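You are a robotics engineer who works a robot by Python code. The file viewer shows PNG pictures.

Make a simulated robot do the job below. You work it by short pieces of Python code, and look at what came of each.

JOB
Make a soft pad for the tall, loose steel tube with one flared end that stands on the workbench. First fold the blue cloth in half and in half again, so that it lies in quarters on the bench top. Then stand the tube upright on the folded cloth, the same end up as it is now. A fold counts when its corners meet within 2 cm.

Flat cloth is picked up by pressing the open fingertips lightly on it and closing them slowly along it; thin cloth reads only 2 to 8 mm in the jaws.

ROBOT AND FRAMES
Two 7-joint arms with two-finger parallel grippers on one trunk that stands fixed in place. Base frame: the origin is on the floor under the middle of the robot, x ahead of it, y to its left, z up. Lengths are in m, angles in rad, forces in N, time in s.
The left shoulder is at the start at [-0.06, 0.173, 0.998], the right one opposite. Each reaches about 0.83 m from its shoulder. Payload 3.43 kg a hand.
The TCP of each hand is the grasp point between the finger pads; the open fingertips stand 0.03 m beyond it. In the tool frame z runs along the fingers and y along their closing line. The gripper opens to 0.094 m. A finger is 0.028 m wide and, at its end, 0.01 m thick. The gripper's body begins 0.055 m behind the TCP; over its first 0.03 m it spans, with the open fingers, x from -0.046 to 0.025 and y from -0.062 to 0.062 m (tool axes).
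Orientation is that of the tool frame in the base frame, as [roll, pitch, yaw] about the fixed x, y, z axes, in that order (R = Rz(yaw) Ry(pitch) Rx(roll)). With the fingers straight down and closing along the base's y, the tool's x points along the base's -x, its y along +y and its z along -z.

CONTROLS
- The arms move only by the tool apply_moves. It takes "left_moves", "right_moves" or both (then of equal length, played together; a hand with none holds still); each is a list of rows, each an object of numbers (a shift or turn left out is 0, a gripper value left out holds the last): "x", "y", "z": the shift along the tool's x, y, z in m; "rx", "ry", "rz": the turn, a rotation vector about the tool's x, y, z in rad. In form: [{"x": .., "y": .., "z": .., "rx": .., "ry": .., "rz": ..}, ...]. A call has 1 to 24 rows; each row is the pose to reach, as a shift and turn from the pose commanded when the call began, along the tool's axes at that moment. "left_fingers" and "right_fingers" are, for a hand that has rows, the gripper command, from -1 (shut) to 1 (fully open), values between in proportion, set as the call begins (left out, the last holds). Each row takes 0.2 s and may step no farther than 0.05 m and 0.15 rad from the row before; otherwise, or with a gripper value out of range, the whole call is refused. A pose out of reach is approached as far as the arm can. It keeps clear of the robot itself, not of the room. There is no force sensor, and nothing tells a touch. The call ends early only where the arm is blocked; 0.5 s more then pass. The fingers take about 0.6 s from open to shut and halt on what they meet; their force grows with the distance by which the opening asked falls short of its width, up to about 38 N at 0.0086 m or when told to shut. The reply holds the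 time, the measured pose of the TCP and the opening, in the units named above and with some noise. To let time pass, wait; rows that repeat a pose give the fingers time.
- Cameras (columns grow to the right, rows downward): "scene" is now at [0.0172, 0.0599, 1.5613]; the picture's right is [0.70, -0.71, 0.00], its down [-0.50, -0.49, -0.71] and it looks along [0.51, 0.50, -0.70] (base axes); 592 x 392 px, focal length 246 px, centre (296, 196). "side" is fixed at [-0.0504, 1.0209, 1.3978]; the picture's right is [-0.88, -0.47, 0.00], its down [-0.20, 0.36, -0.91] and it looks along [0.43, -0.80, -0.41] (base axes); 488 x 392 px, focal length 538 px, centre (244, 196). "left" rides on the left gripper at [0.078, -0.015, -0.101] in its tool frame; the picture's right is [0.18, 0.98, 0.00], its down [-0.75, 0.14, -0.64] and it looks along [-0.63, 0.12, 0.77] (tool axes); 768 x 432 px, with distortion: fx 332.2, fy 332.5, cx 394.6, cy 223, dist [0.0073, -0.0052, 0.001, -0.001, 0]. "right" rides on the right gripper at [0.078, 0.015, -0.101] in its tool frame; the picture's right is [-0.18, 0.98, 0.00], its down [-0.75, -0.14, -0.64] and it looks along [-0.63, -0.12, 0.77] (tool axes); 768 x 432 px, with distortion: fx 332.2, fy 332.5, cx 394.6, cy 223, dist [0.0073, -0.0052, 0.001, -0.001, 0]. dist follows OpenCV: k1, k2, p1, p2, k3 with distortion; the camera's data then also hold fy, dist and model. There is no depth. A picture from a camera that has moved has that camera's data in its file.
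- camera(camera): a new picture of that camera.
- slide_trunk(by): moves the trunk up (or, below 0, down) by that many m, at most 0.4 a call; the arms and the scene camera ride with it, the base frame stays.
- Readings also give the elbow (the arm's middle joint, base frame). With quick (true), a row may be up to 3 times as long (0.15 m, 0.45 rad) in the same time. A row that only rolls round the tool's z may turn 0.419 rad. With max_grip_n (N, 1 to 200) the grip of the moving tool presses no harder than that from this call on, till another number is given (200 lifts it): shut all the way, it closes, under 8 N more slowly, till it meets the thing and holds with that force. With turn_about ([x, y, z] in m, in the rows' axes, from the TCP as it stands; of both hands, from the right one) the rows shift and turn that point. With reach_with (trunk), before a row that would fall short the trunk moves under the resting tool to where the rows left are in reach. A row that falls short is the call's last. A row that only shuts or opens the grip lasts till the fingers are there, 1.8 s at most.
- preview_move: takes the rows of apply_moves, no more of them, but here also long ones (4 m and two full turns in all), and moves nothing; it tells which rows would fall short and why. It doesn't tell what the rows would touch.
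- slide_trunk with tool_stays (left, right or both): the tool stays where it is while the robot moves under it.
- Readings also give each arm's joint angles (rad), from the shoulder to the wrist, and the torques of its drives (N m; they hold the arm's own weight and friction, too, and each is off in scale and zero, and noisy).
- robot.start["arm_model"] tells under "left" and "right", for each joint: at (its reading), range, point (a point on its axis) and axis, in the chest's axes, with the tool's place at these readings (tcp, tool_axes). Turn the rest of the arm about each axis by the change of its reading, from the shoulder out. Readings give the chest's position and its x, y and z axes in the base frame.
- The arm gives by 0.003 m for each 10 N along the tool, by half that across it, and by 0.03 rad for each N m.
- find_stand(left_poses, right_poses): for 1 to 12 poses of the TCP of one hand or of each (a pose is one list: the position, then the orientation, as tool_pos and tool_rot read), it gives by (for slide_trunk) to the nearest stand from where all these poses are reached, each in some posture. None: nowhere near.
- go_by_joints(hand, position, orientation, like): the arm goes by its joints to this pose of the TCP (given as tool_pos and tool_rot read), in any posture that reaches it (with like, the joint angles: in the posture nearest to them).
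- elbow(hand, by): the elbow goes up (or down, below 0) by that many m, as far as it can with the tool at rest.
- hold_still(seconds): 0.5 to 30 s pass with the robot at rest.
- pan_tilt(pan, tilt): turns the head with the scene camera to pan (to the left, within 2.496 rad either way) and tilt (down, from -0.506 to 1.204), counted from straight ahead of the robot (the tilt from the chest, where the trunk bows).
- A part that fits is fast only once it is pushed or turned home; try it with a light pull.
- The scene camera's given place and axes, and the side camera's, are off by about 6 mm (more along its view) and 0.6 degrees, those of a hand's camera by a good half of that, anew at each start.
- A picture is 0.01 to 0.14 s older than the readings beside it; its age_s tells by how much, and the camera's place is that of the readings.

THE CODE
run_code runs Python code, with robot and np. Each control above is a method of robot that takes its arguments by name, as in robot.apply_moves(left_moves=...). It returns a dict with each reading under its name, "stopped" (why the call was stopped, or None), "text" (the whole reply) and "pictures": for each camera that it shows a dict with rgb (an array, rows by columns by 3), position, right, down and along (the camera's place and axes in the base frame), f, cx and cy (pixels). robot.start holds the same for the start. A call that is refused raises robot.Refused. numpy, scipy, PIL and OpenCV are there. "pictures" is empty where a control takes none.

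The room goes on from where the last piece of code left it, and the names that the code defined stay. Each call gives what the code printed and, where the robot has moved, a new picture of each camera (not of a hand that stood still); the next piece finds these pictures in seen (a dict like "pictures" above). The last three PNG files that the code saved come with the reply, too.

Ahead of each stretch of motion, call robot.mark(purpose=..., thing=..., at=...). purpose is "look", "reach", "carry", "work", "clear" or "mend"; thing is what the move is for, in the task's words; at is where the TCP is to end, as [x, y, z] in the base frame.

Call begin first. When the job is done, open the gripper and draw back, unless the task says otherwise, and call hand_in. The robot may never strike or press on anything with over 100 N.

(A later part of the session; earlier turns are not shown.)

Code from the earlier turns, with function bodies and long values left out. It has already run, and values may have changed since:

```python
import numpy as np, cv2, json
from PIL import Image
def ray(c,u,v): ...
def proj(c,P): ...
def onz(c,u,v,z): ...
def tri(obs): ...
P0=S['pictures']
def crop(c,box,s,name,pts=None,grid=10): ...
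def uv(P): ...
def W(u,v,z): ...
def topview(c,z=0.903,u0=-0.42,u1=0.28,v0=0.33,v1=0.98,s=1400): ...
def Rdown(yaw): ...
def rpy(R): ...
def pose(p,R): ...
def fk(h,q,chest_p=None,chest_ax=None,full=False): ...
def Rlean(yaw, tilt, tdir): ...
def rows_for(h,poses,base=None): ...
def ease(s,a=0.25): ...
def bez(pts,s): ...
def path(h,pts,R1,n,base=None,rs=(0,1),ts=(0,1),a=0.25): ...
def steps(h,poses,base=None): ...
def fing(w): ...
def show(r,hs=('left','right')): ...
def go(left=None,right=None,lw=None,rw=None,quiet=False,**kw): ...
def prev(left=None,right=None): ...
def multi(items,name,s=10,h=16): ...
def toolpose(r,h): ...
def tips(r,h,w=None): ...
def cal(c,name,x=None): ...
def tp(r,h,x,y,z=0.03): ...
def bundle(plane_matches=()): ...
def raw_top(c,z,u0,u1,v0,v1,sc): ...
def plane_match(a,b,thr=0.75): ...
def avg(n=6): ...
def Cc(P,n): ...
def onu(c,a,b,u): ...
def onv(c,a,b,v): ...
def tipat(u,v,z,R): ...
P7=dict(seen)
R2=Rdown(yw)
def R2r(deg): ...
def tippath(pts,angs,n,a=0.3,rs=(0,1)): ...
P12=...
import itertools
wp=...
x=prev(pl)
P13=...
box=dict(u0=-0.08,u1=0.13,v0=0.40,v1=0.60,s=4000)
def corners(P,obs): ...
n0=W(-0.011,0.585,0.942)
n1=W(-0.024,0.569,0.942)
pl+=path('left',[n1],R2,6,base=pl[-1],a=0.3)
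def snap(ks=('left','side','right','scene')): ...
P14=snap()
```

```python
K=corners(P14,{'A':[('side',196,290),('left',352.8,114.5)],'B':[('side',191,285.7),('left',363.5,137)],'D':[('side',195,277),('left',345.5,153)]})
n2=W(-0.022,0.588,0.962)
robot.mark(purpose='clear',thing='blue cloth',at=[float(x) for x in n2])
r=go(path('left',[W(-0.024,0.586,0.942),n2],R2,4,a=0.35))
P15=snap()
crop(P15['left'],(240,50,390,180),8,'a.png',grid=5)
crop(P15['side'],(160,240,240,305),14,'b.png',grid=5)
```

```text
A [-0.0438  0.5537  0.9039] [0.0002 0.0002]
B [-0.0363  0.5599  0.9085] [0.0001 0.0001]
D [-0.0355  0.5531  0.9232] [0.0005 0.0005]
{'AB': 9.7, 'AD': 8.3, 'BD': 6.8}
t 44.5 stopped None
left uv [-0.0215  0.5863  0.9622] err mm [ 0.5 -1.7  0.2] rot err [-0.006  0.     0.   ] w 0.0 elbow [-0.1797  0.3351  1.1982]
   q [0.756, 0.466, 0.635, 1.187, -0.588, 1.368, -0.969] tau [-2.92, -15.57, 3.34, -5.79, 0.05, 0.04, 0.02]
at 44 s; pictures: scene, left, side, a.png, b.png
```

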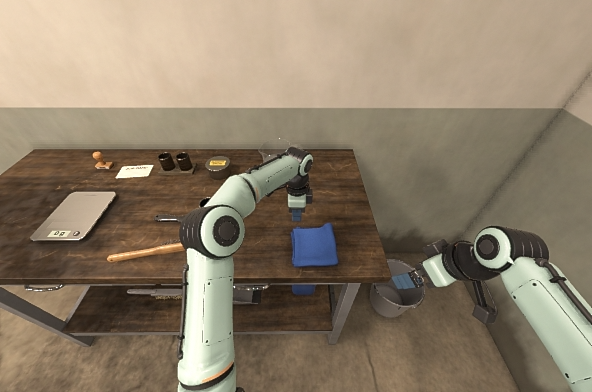

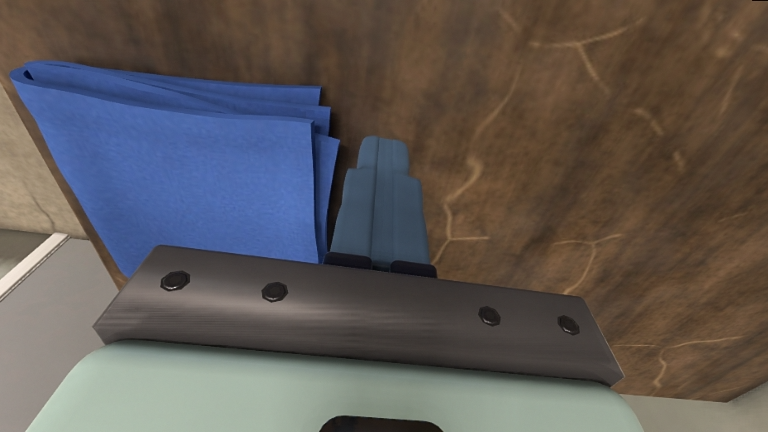

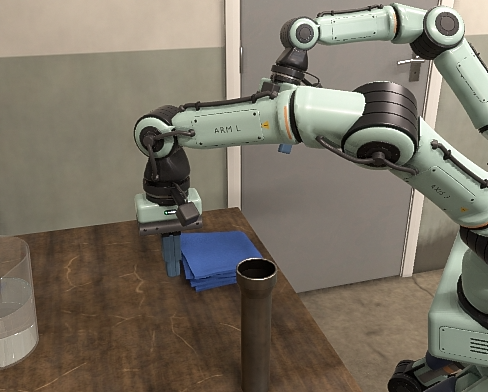

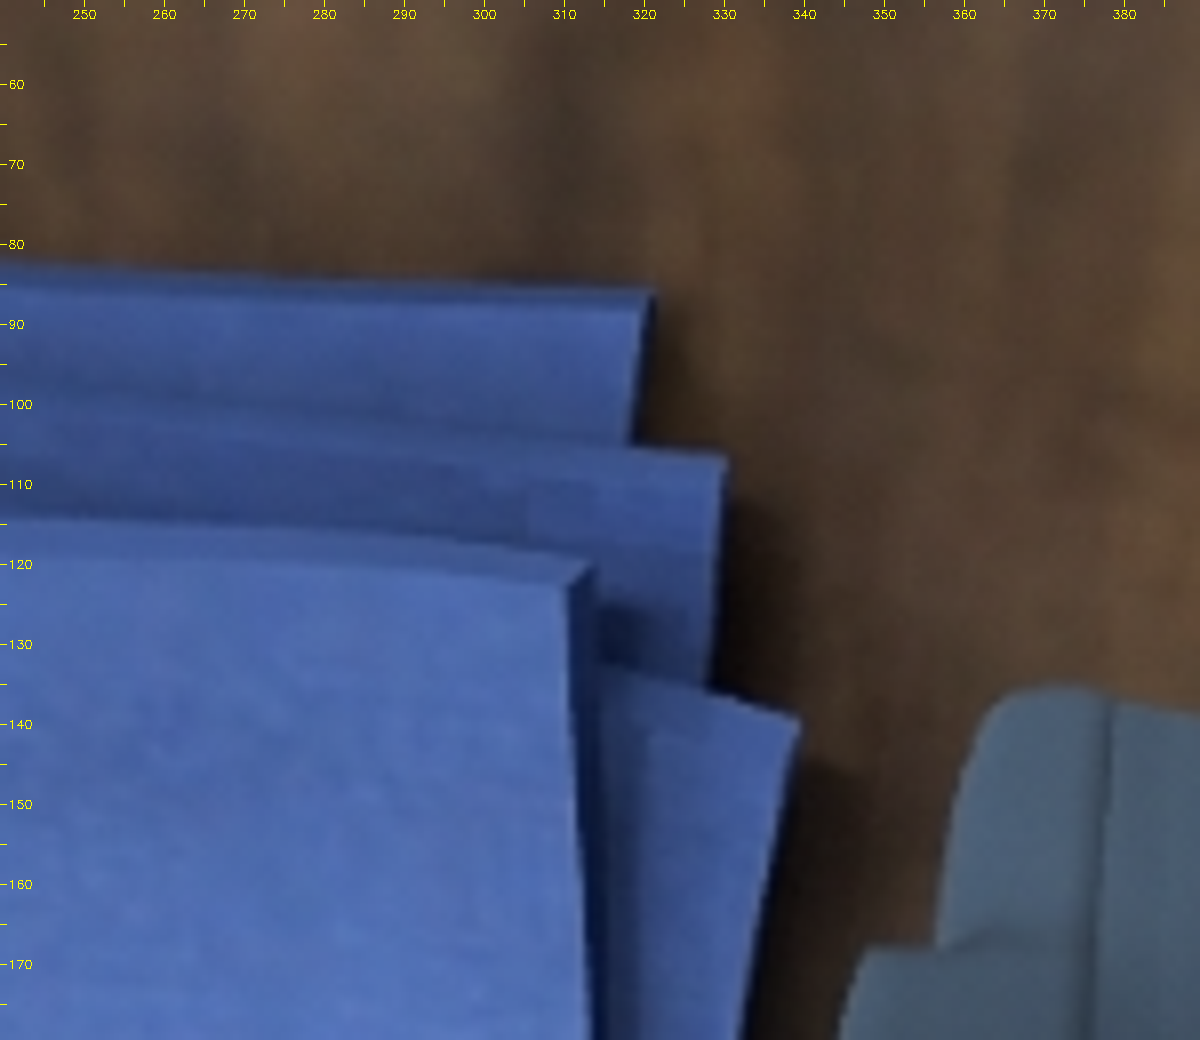

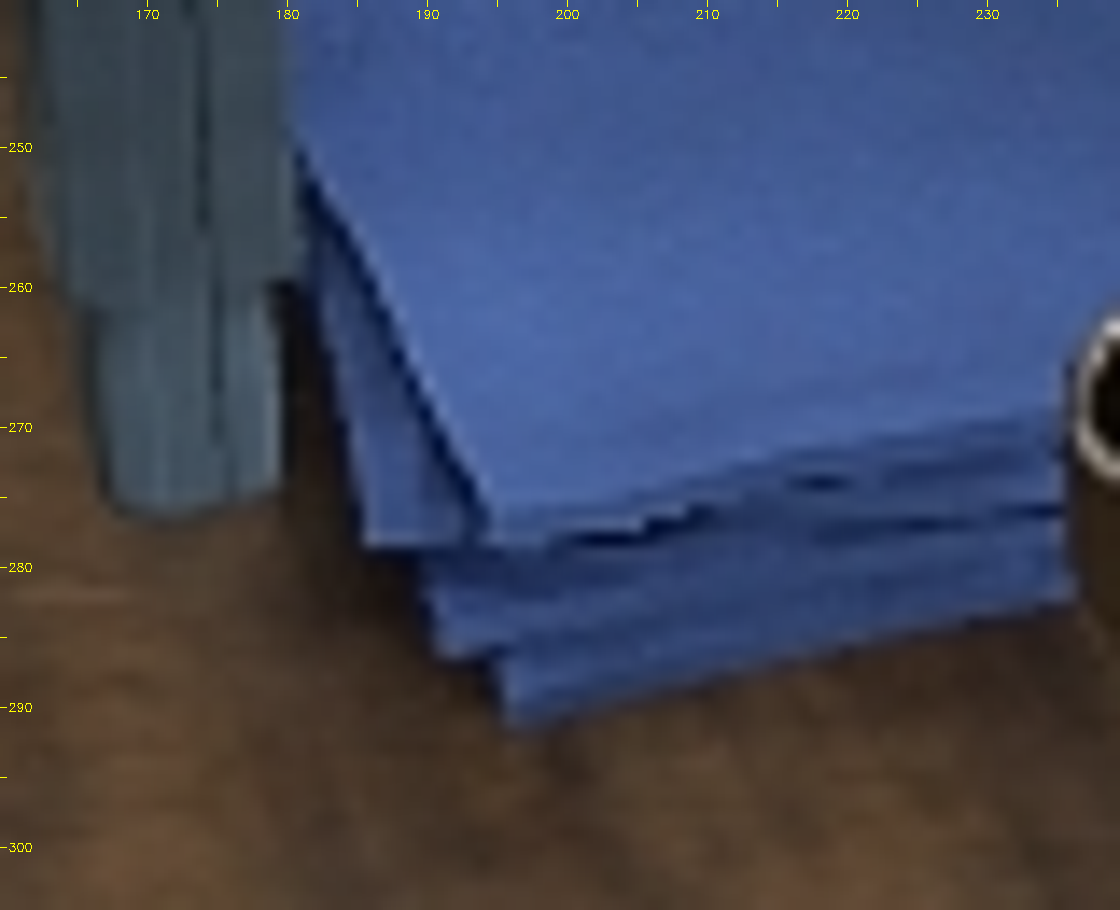

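```python
K=corners(P15,{'A':[('side',195.7,289.7),('left',320,88.3)],'B':[('side',190.5,284.5),('left',329.8,108.7)],'C':[('side',185.3,277),('left',339.5,139.8)],'D':[('side',194.3,276),('left',310.2,122.7)]})
crop(P15['left'],(0,50,350,290),4,'a.png')
```

```text
A [-0.043  0.554  0.904] [0.0002 0.0002]
B [-0.0369  0.5604  0.9114] [0.0003 0.0003]
C [-0.0262  0.5666  0.9201] [0.0002 0.0002]
D [-0.0347  0.5535  0.9247] [0. 0.]
{'AB': 8.9, 'AC': 21.0, 'AD': 8.3, 'BC': 12.3, 'BD': 7.2, 'CD': 15.6}
at 44 s; pictures: a.png
```

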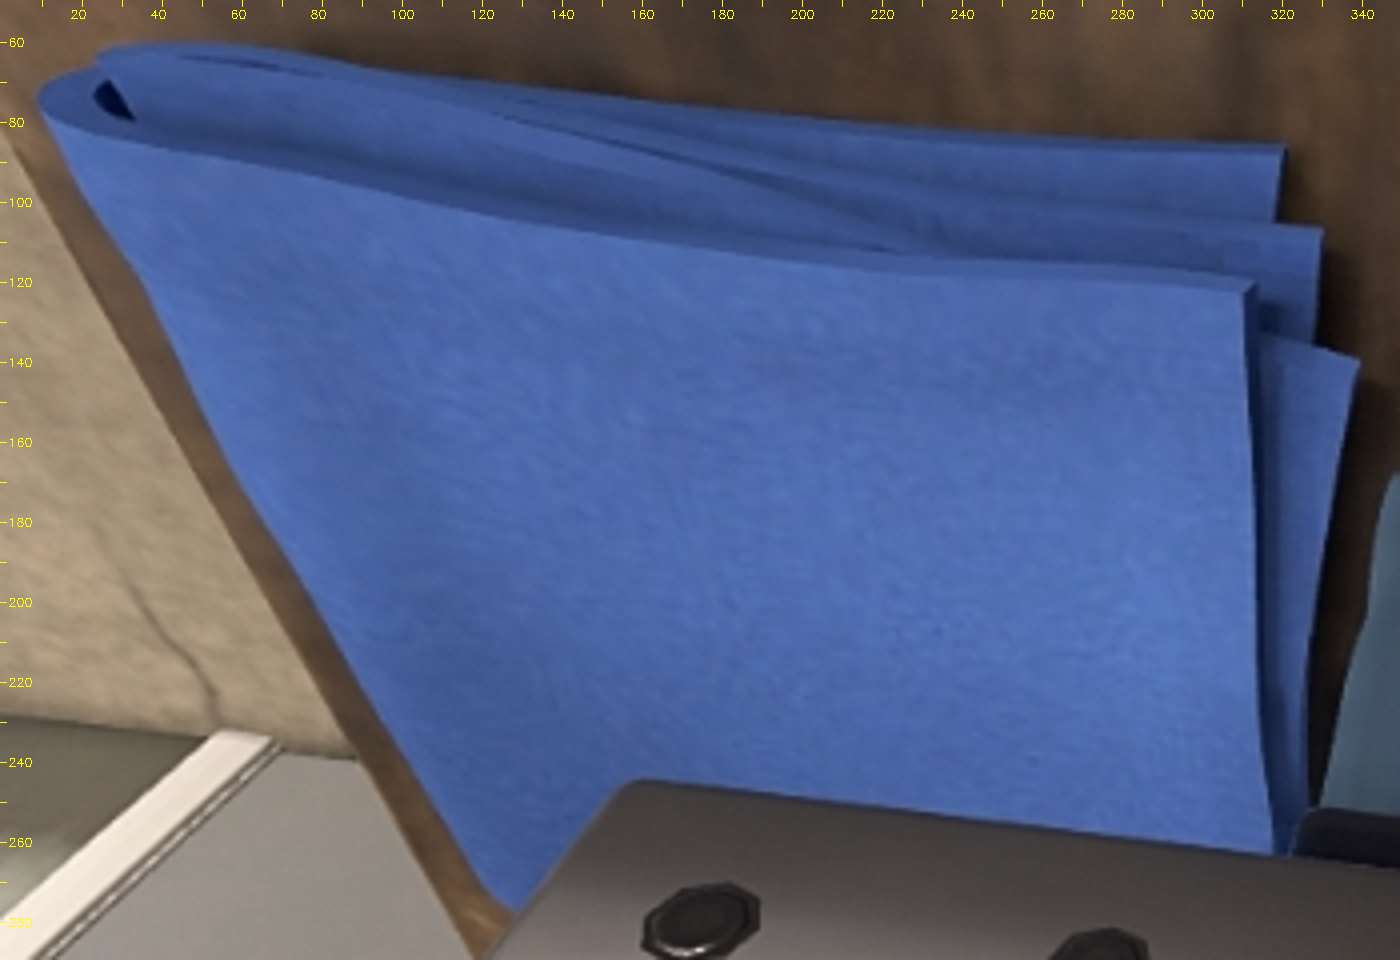

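```python
def pair(Pa,Pb,n,box,s,name):
    ims=[np.array(Image.fromarray(P[n]['rgb']).crop(box).resize(((box[2]-box[0])*s,(box[3]-box[1])*s),Image.BICUBIC)) for P in (Pa,Pb)]
    g=[i.astype(float)[...,2]-0.6*i.astype(float)[...,0] for i in ims]
    d=np.clip(128+3*(g[1]-g[0]),0,255).astype('u1')
    Image.fromarray(np.vstack([ims[1],np.dstack([d]*3)])).save(name)
pair(P13,P15,'right',(445,130,635,245),5,'a.png')
pair(P13,P15,'scene',(280,215,350,275),9,'b.png')
im=Cc(P13,'left')['rgb'].astype(float); im=np.clip((im/255)**0.7*330-40,0,255).astype('u1')
c=dict(P13['left']); c['rgb']=im
crop(c,(320,20,410,260),5,'c.png')
```

```text
at 44 s; pictures: a.png, b.png, c.png
```

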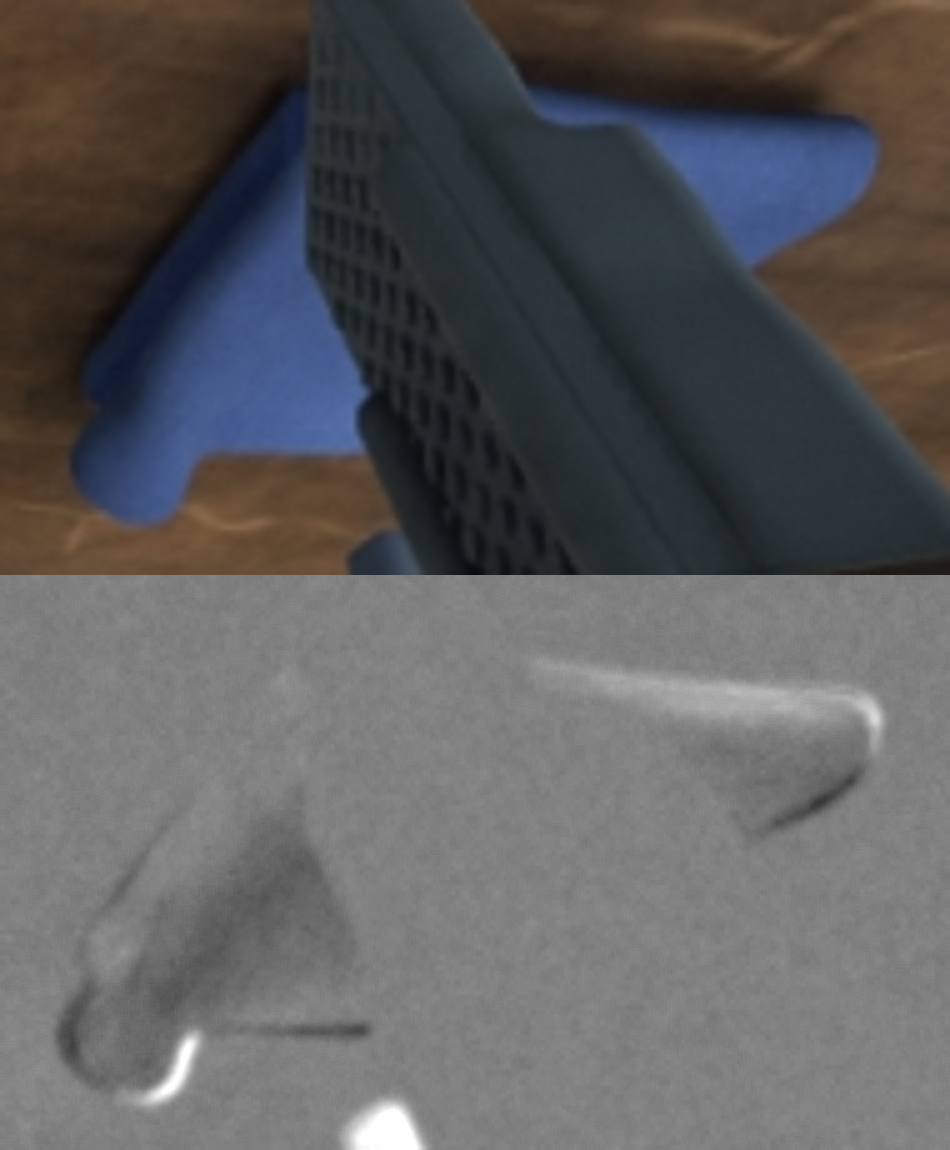

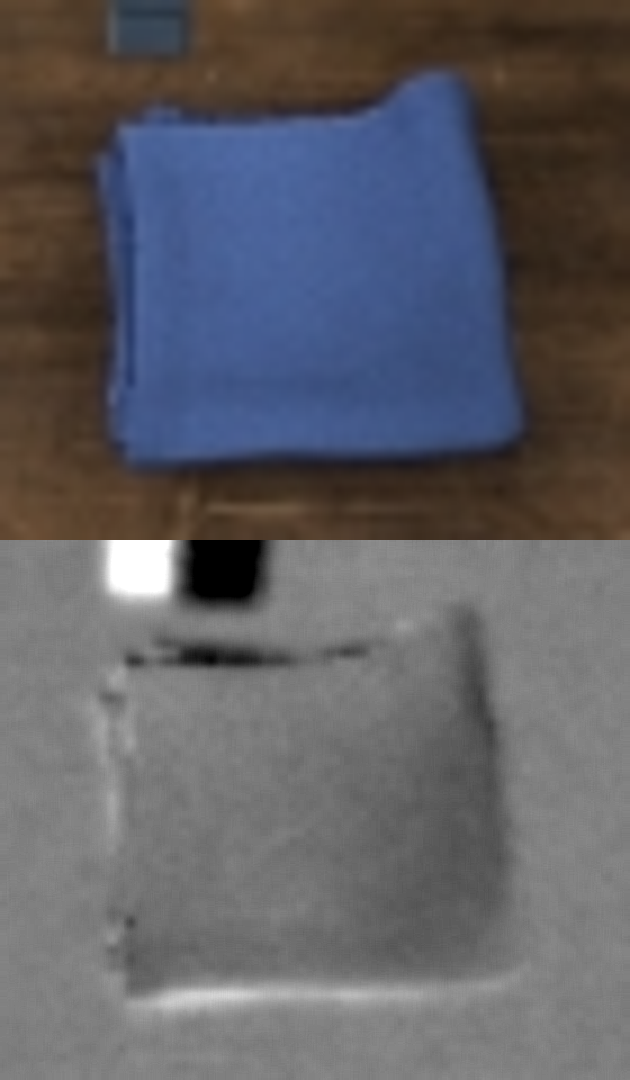

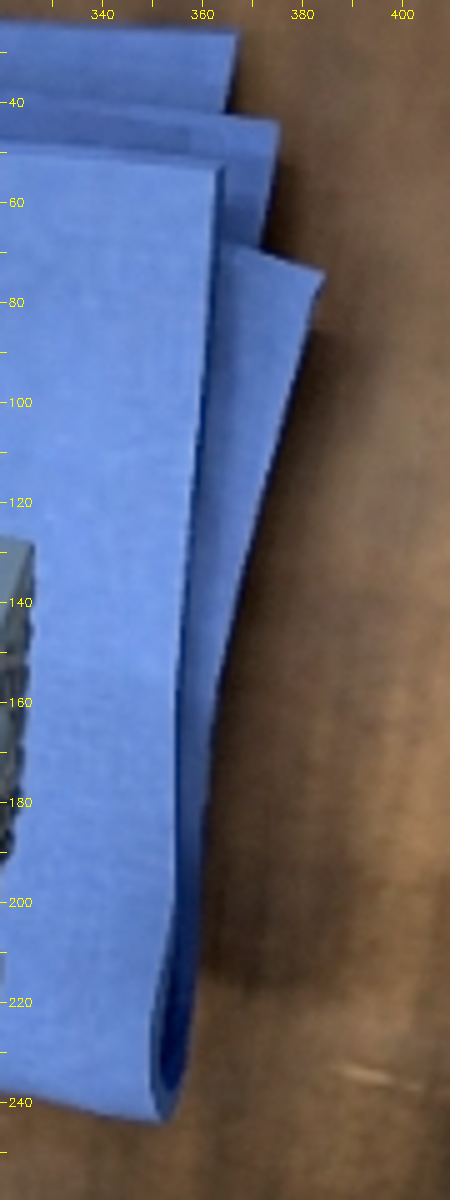

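```python
n0=W(0.029,0.580,0.9405); n1=W(0.009,0.566,0.9450)
pl=path('left',[W(0.02,0.592,0.955),n0],R2,5,a=0.35)
pl+=path('left',[n1],R2,6,base=pl[-1],a=0.3)
robot.mark(purpose='work',thing='blue cloth',at=[float(x) for x in n1])
r=go(pl)
P16=snap()
crop(P16['left'],(290,10,440,160),7,'a.png',grid=5)
crop(P16['side'],(160,240,240,305),14,'b.png',grid=5)
pair(P15,P16,'right',(445,130,635,245),5,'c.png')
```

```text
t 47.0 stopped None
left uv [0.008  0.5652 0.9441] err mm [-1.  -0.8 -0.9] rot err [-0.005  0.     0.   ] w 0.0 elbow [-0.1708  0.3311  1.2016]
   q [0.702, 0.457, 0.621, 1.293, -0.6, 1.297, -0.869] tau [-2.86, -15.16, 3.47, -5.52, 0.06, -0.05, 0.0]
at 47 s; pictures: scene, left, side, a.png, b.png, c.png
```

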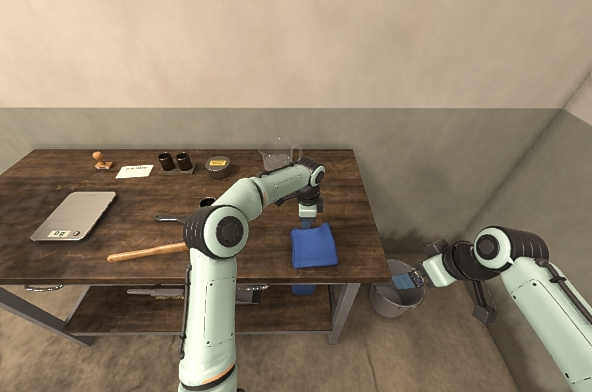

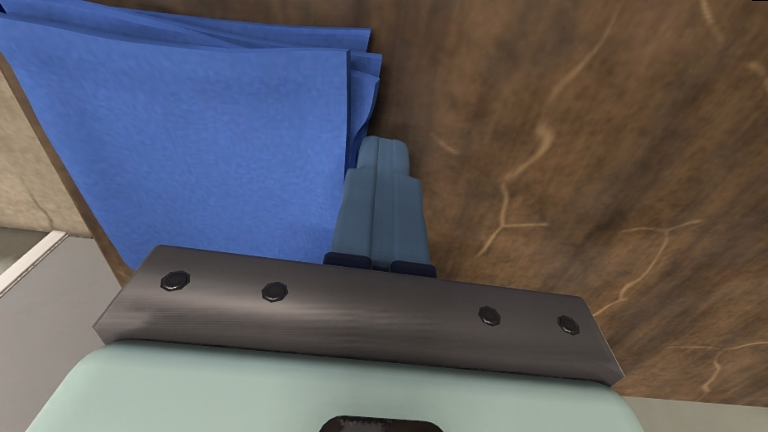

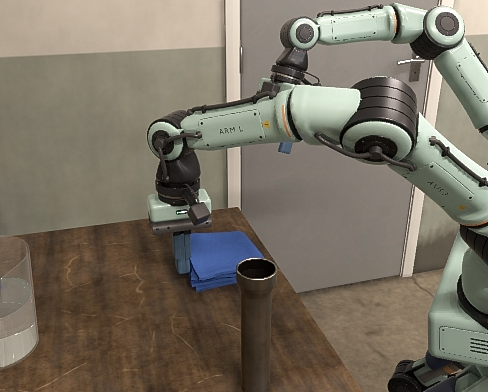

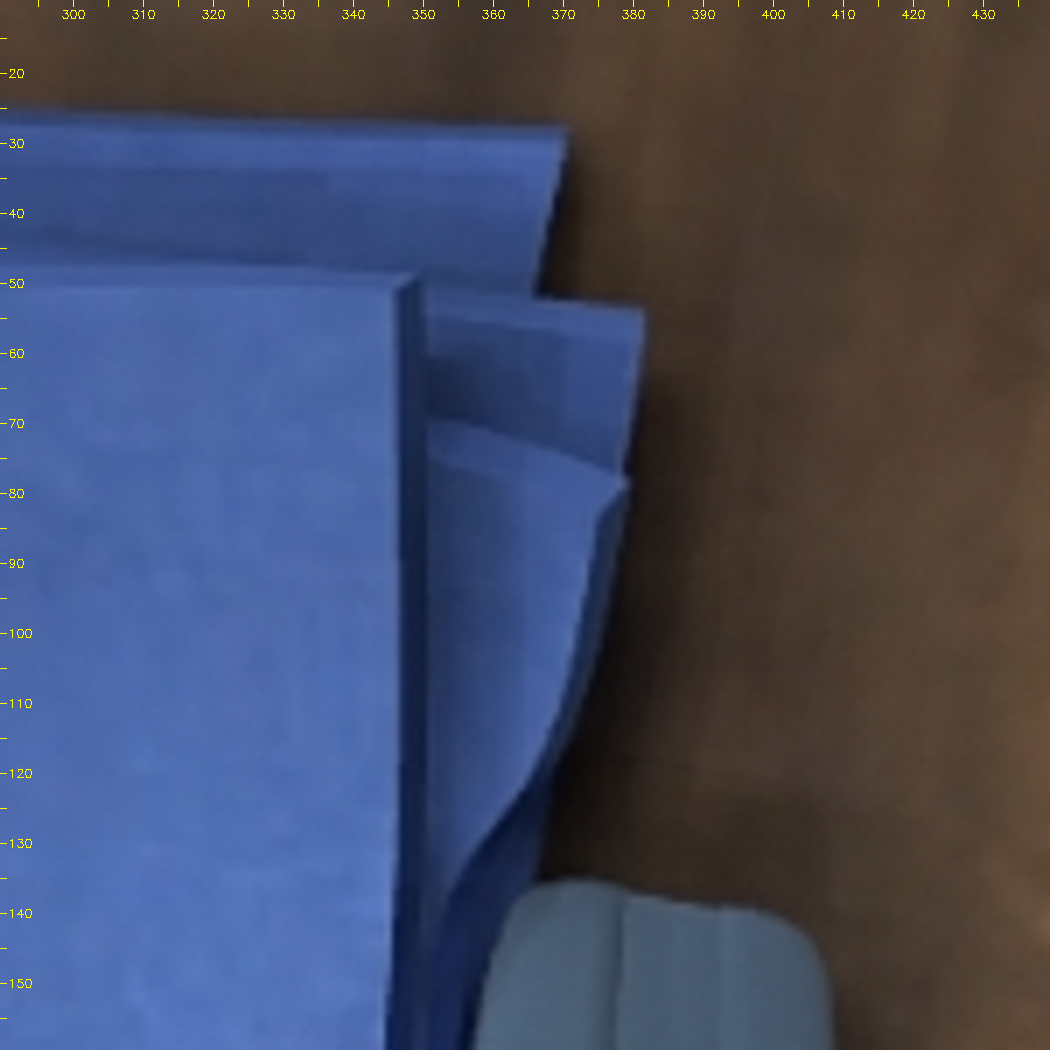

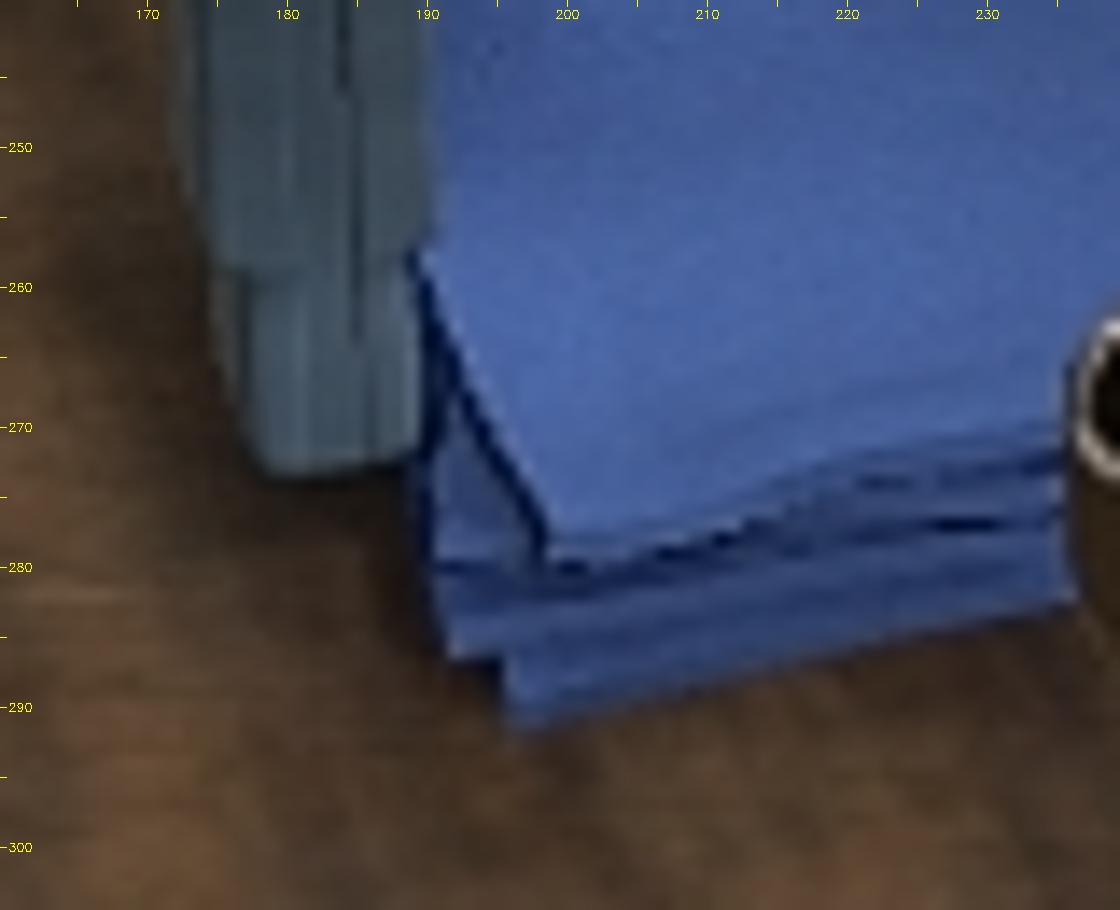

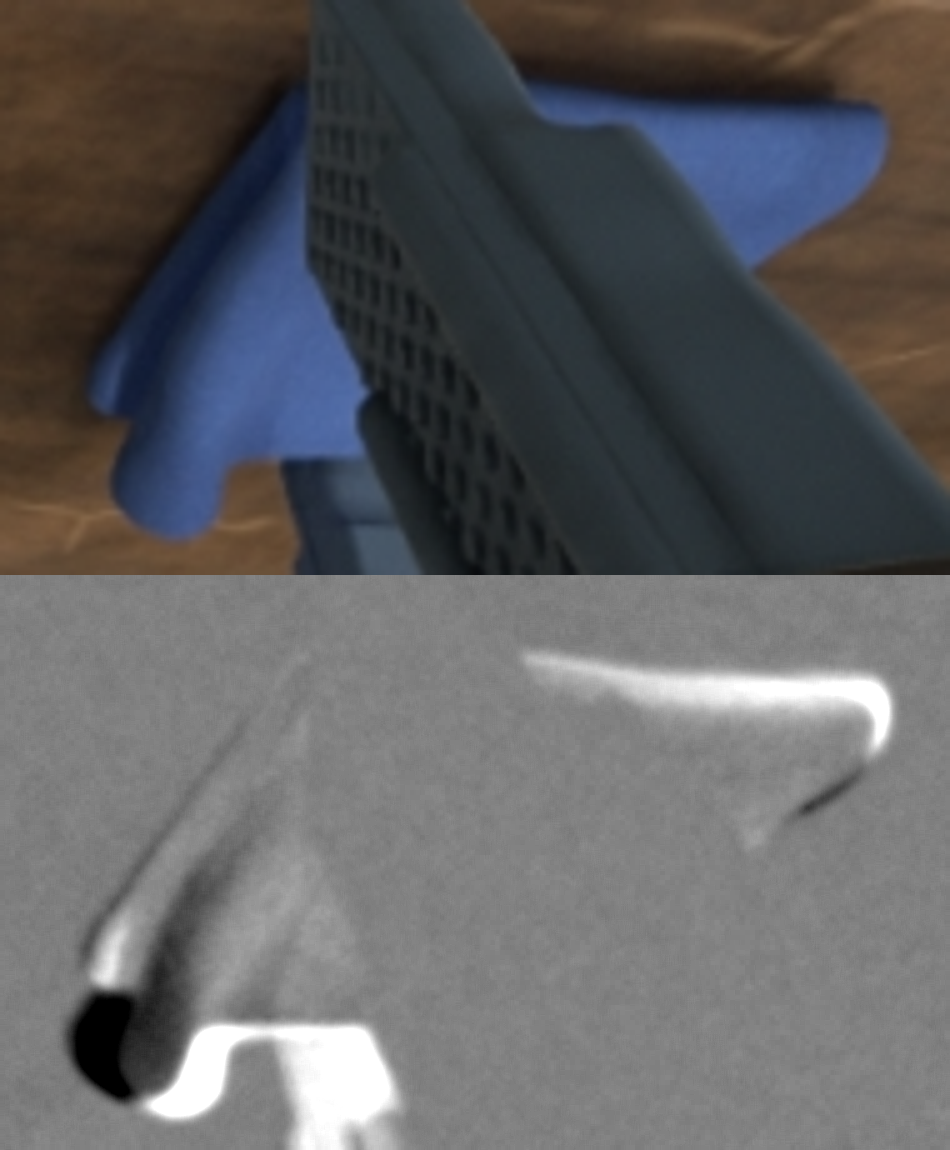

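```python
K=corners(P16,{'A':[('side',195.8,289.7),('left',370,29.7)],'B':[('side',191.2,284.5),('left',381.5,55.5)],'C':[('side',190.7,278.2),('left',375,82.5)],'D':[('side',199.2,277.3),('left',345.8,50.8)]})
# tube: fit rim circle and base
def circ(c,r,n=72): 
    t=np.linspace(0,2*np.pi,n,endpoint=False); return np.array(c)+r*np.stack([np.cos(t),np.sin(t),0*t],1)
t=tri([(Cc(P16,'side'),256.1,268.4),(Cc(P12,'scene'),207.7,202.3),(Cc(P7,'right'),742,324)]); print('rim',uv(t[0]),t[1])
TT=t[0]
def tubepts(T,zb=0.9): return np.vstack([circ(T,0.0215,24),circ([T[0],T[1],zb],0.0168,24)])
crop(P12['scene'],(185,185,245,255),12,'a.png',proj(Cc(P12,'scene'),tubepts(TT)))
crop(P7['right'],(650,190,768,345),6,'b.png',proj(Cc(P7,'right'),tubepts(TT)))
crop(P0['left'],(600,0,768,140),6,'c.png',proj(Cc(P0,'left'),tubepts(TT)))
```

```text
A [-0.0421  0.5531  0.9033] [0.0004 0.0004]
B [-0.0354  0.5588  0.91  ] [0.0005 0.0005]
C [-0.027   0.5576  0.9165] [0.0005 0.0005]
D [-0.0379  0.546   0.9229] [0.0003 0.0003]
{'AB': 8.9, 'AC': 15.8, 'AD': 8.2, 'BC': 8.5, 'BD': 13.1, 'CD': 16.0}
rim [-0.2663  0.5267  1.0721] [0.0008617209210950267, 0.0009919784648713017, 0.001358582024148423]
at 47 s; pictures: a.png, b.png, c.png
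```

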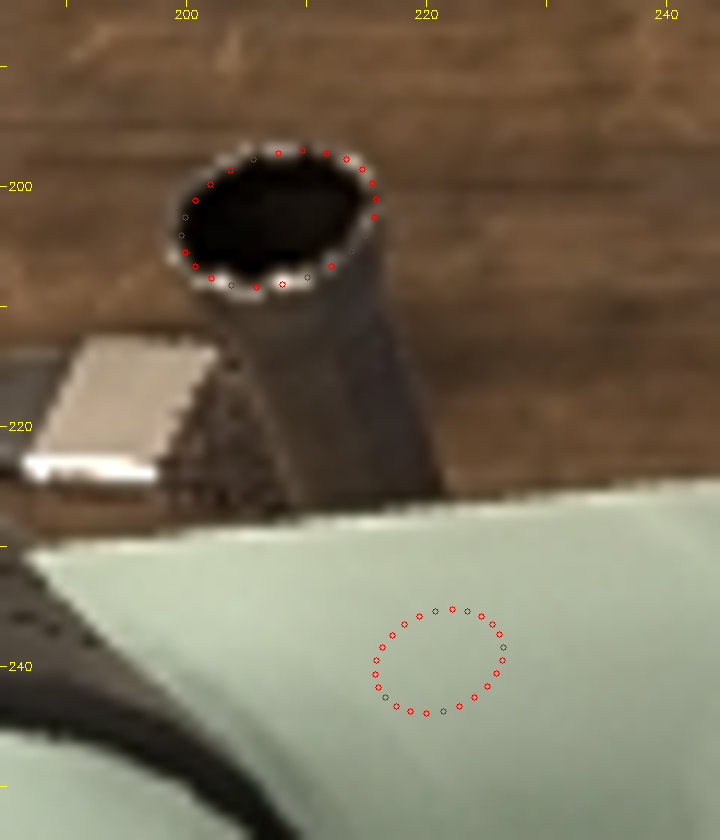

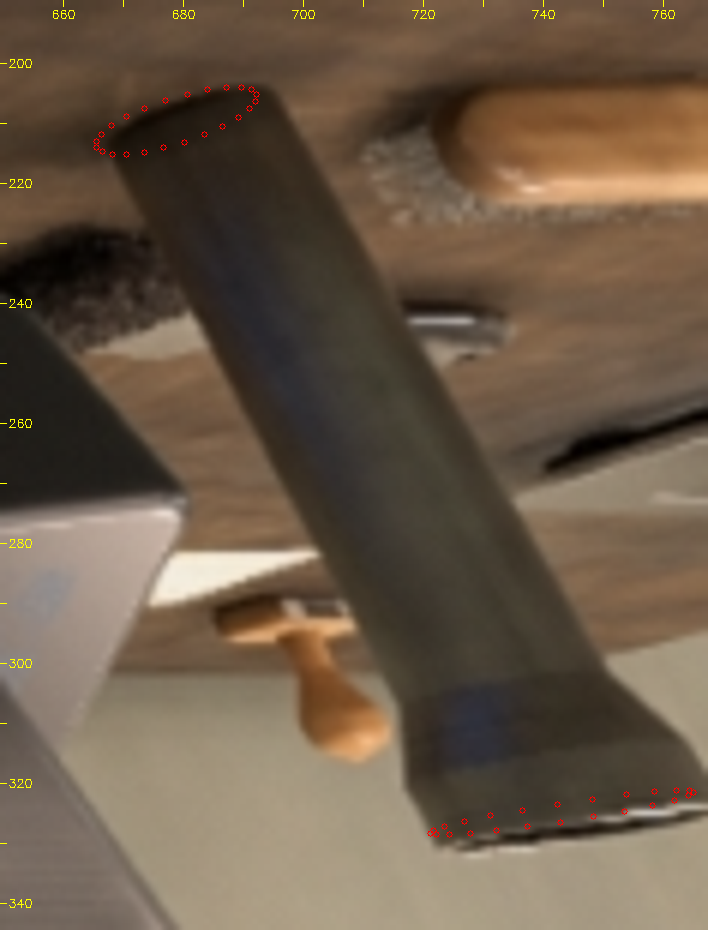

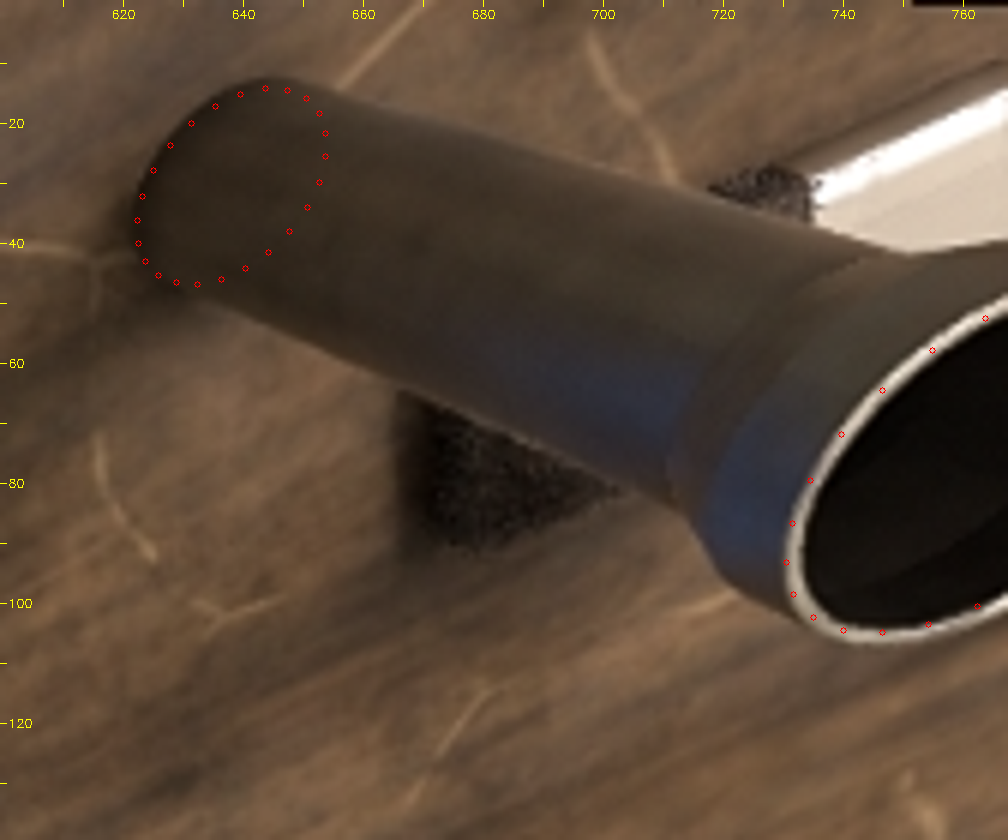

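```python
n2=W(-0.012,0.574,1.0)
robot.mark(purpose='clear',thing='blue cloth',at=[float(x) for x in n2])
r=go(path('left',[W(0.010,0.588,0.946),W(0.005,0.585,0.975),n2],R2,5,a=0.3))
P17=snap()
crop(P17['left'],(310,20,410,120),10,'a.png',grid=5)
crop(P17['side'],(160,220,260,305),12,'b.png',grid=5)
crop(P17['scene'],(280,210,350,275),14,'c.png',grid=5)
```

```text
t 48.3 stopped None
left uv [-0.0113  0.5719  1.0004] err mm [ 0.7 -2.1  0.4] rot err [-0.005  0.     0.   ] w 0.0 elbow [-0.1751  0.32    1.2133]
   q [0.709, 0.408, 0.625, 1.169, -0.557, 1.438, -0.955] tau [-2.75, -15.03, 3.15, -5.64, 0.05, 0.1, -0.02]
at 48 s; pictures: scene, left, side, a.png, b.png, c.png
```

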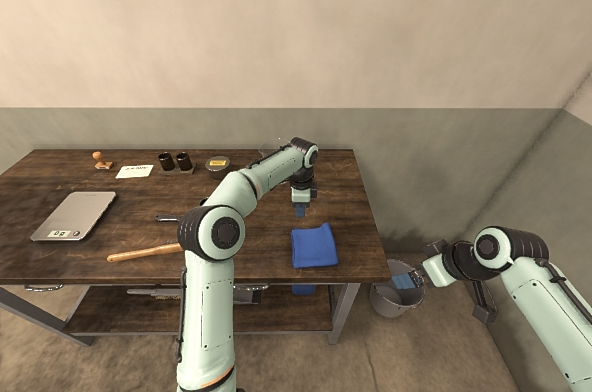

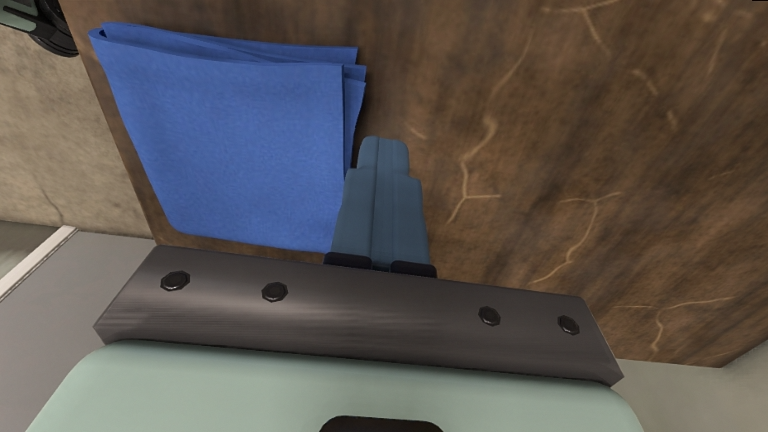

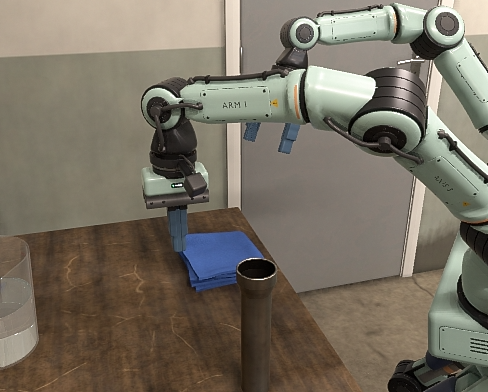

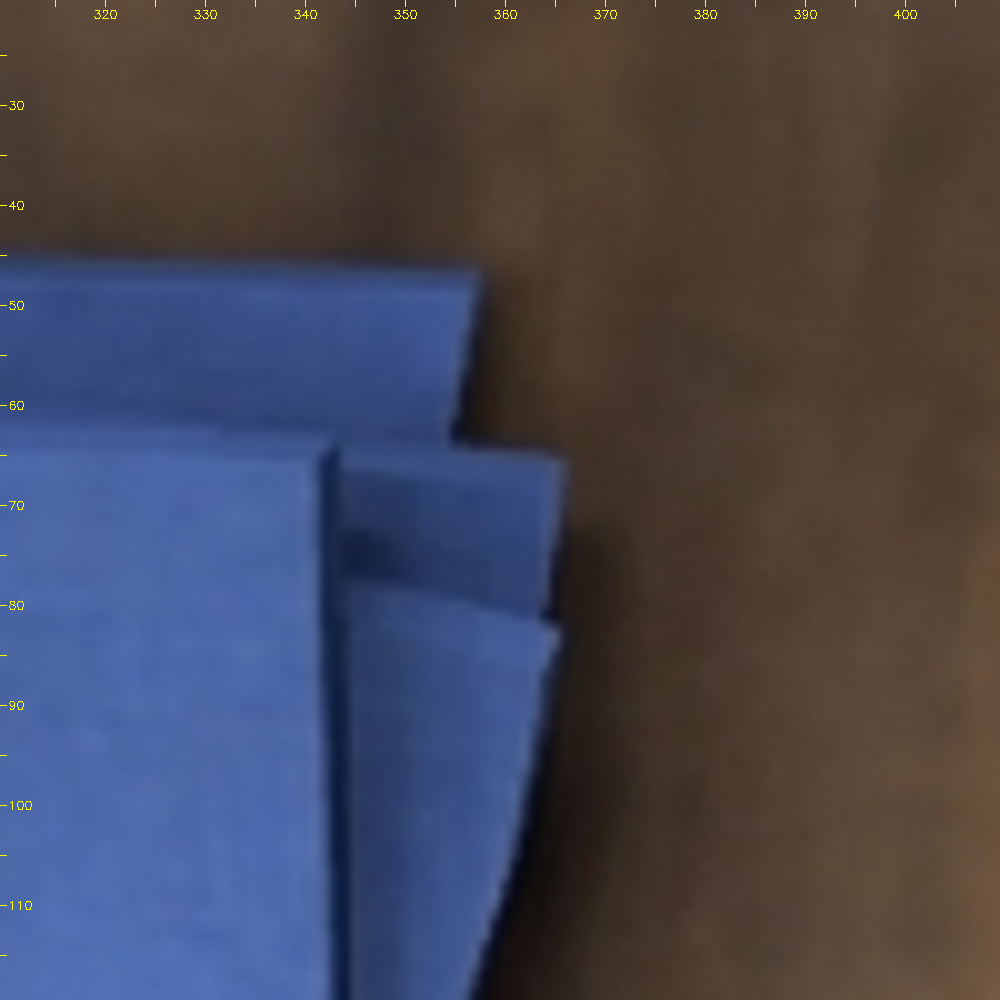

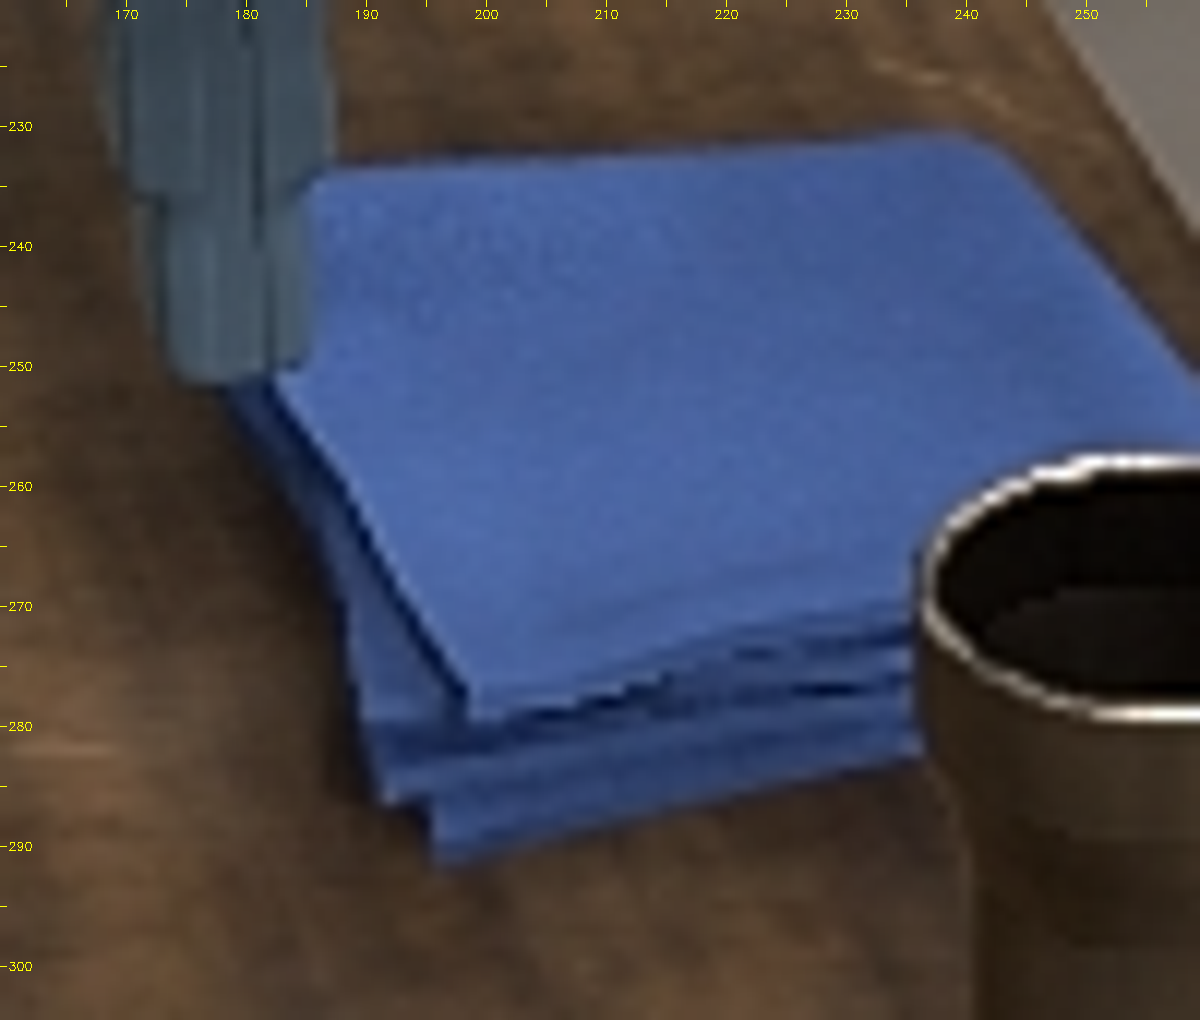

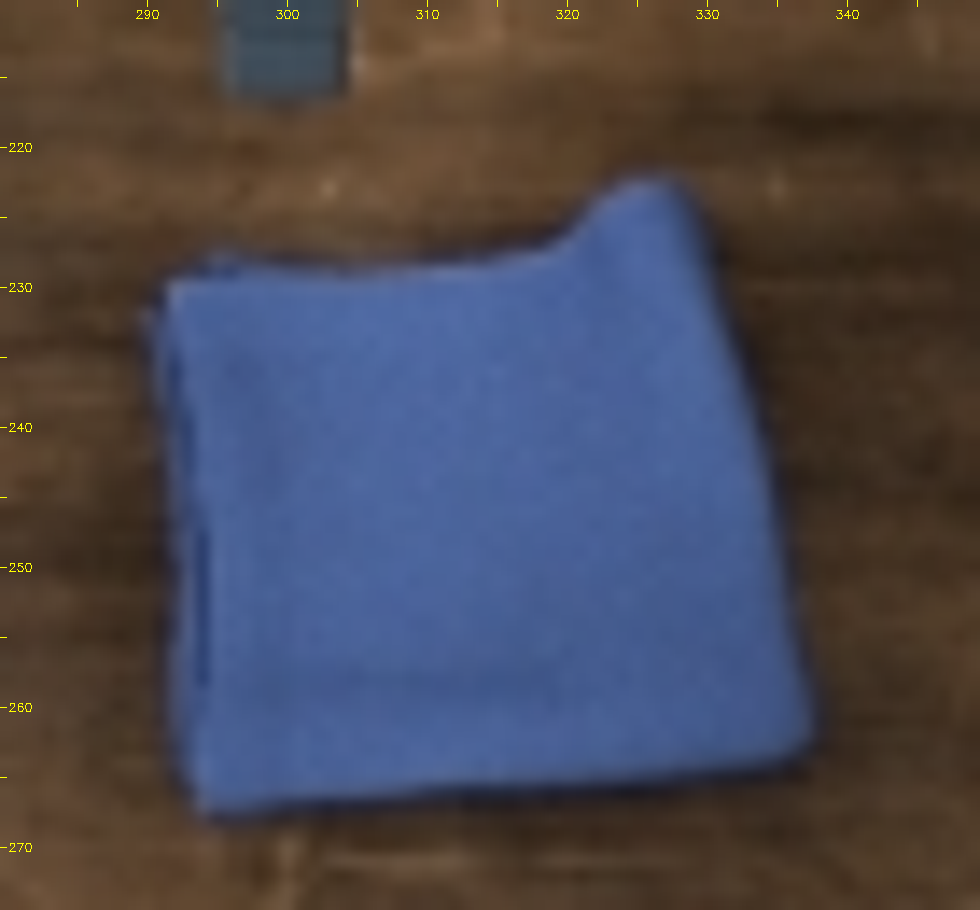

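```python
K=corners(P17,{'A':[('side',195.7,289.7),('left',357,48.7)],'B':[('side',191,284.5),('left',365.7,67.5)],'C':[('side',189.6,278.2),('left',364.7,84.3)],'D':[('side',198.7,277.2),('left',341.3,65.7)]})
crop(P17['right'],(440,150,540,250),10,'a.png',grid=5)
crop(P16['scene'],(305,210,350,250),18,'b.png',grid=5)
cr=Cc(P17,'right')
for a,b,z in [(466,209,0.907),(466,209,0.91),(478,228,0.928),(478,228,0.932)]:
    print(uv(onz(cr,a,b,z)))
t=tri([(cr,478,227),(Cc(P17,'scene'),325.5,225)]); print(uv(t[0]),t[1])
crop(P17['left'],(70,10,380,270),4,'c.png')
```

```text
A [-0.0426  0.5536  0.9037] [0.0002 0.0002]
B [-0.0357  0.5595  0.9103] [0.0002 0.0002]
C [-0.0294  0.5602  0.9186] [0.0002 0.0002]
D [-0.0382  0.5473  0.9234] [0.0002 0.0002]
{'AB': 9.1, 'AC': 14.7, 'AD': 7.7, 'BC': 6.3, 'BD': 12.5, 'CD': 15.6}
[0.0784 0.5607 0.907 ]
[0.0813 0.556  0.91  ]
[0.059  0.5725 0.928 ]
[0.0636 0.5654 0.932 ]
[0.0699 0.5559 0.9363] [0.00042647604864540055, 0.00042647604864524366]
at 48 s; pictures: a.png, b.png, c.png
```

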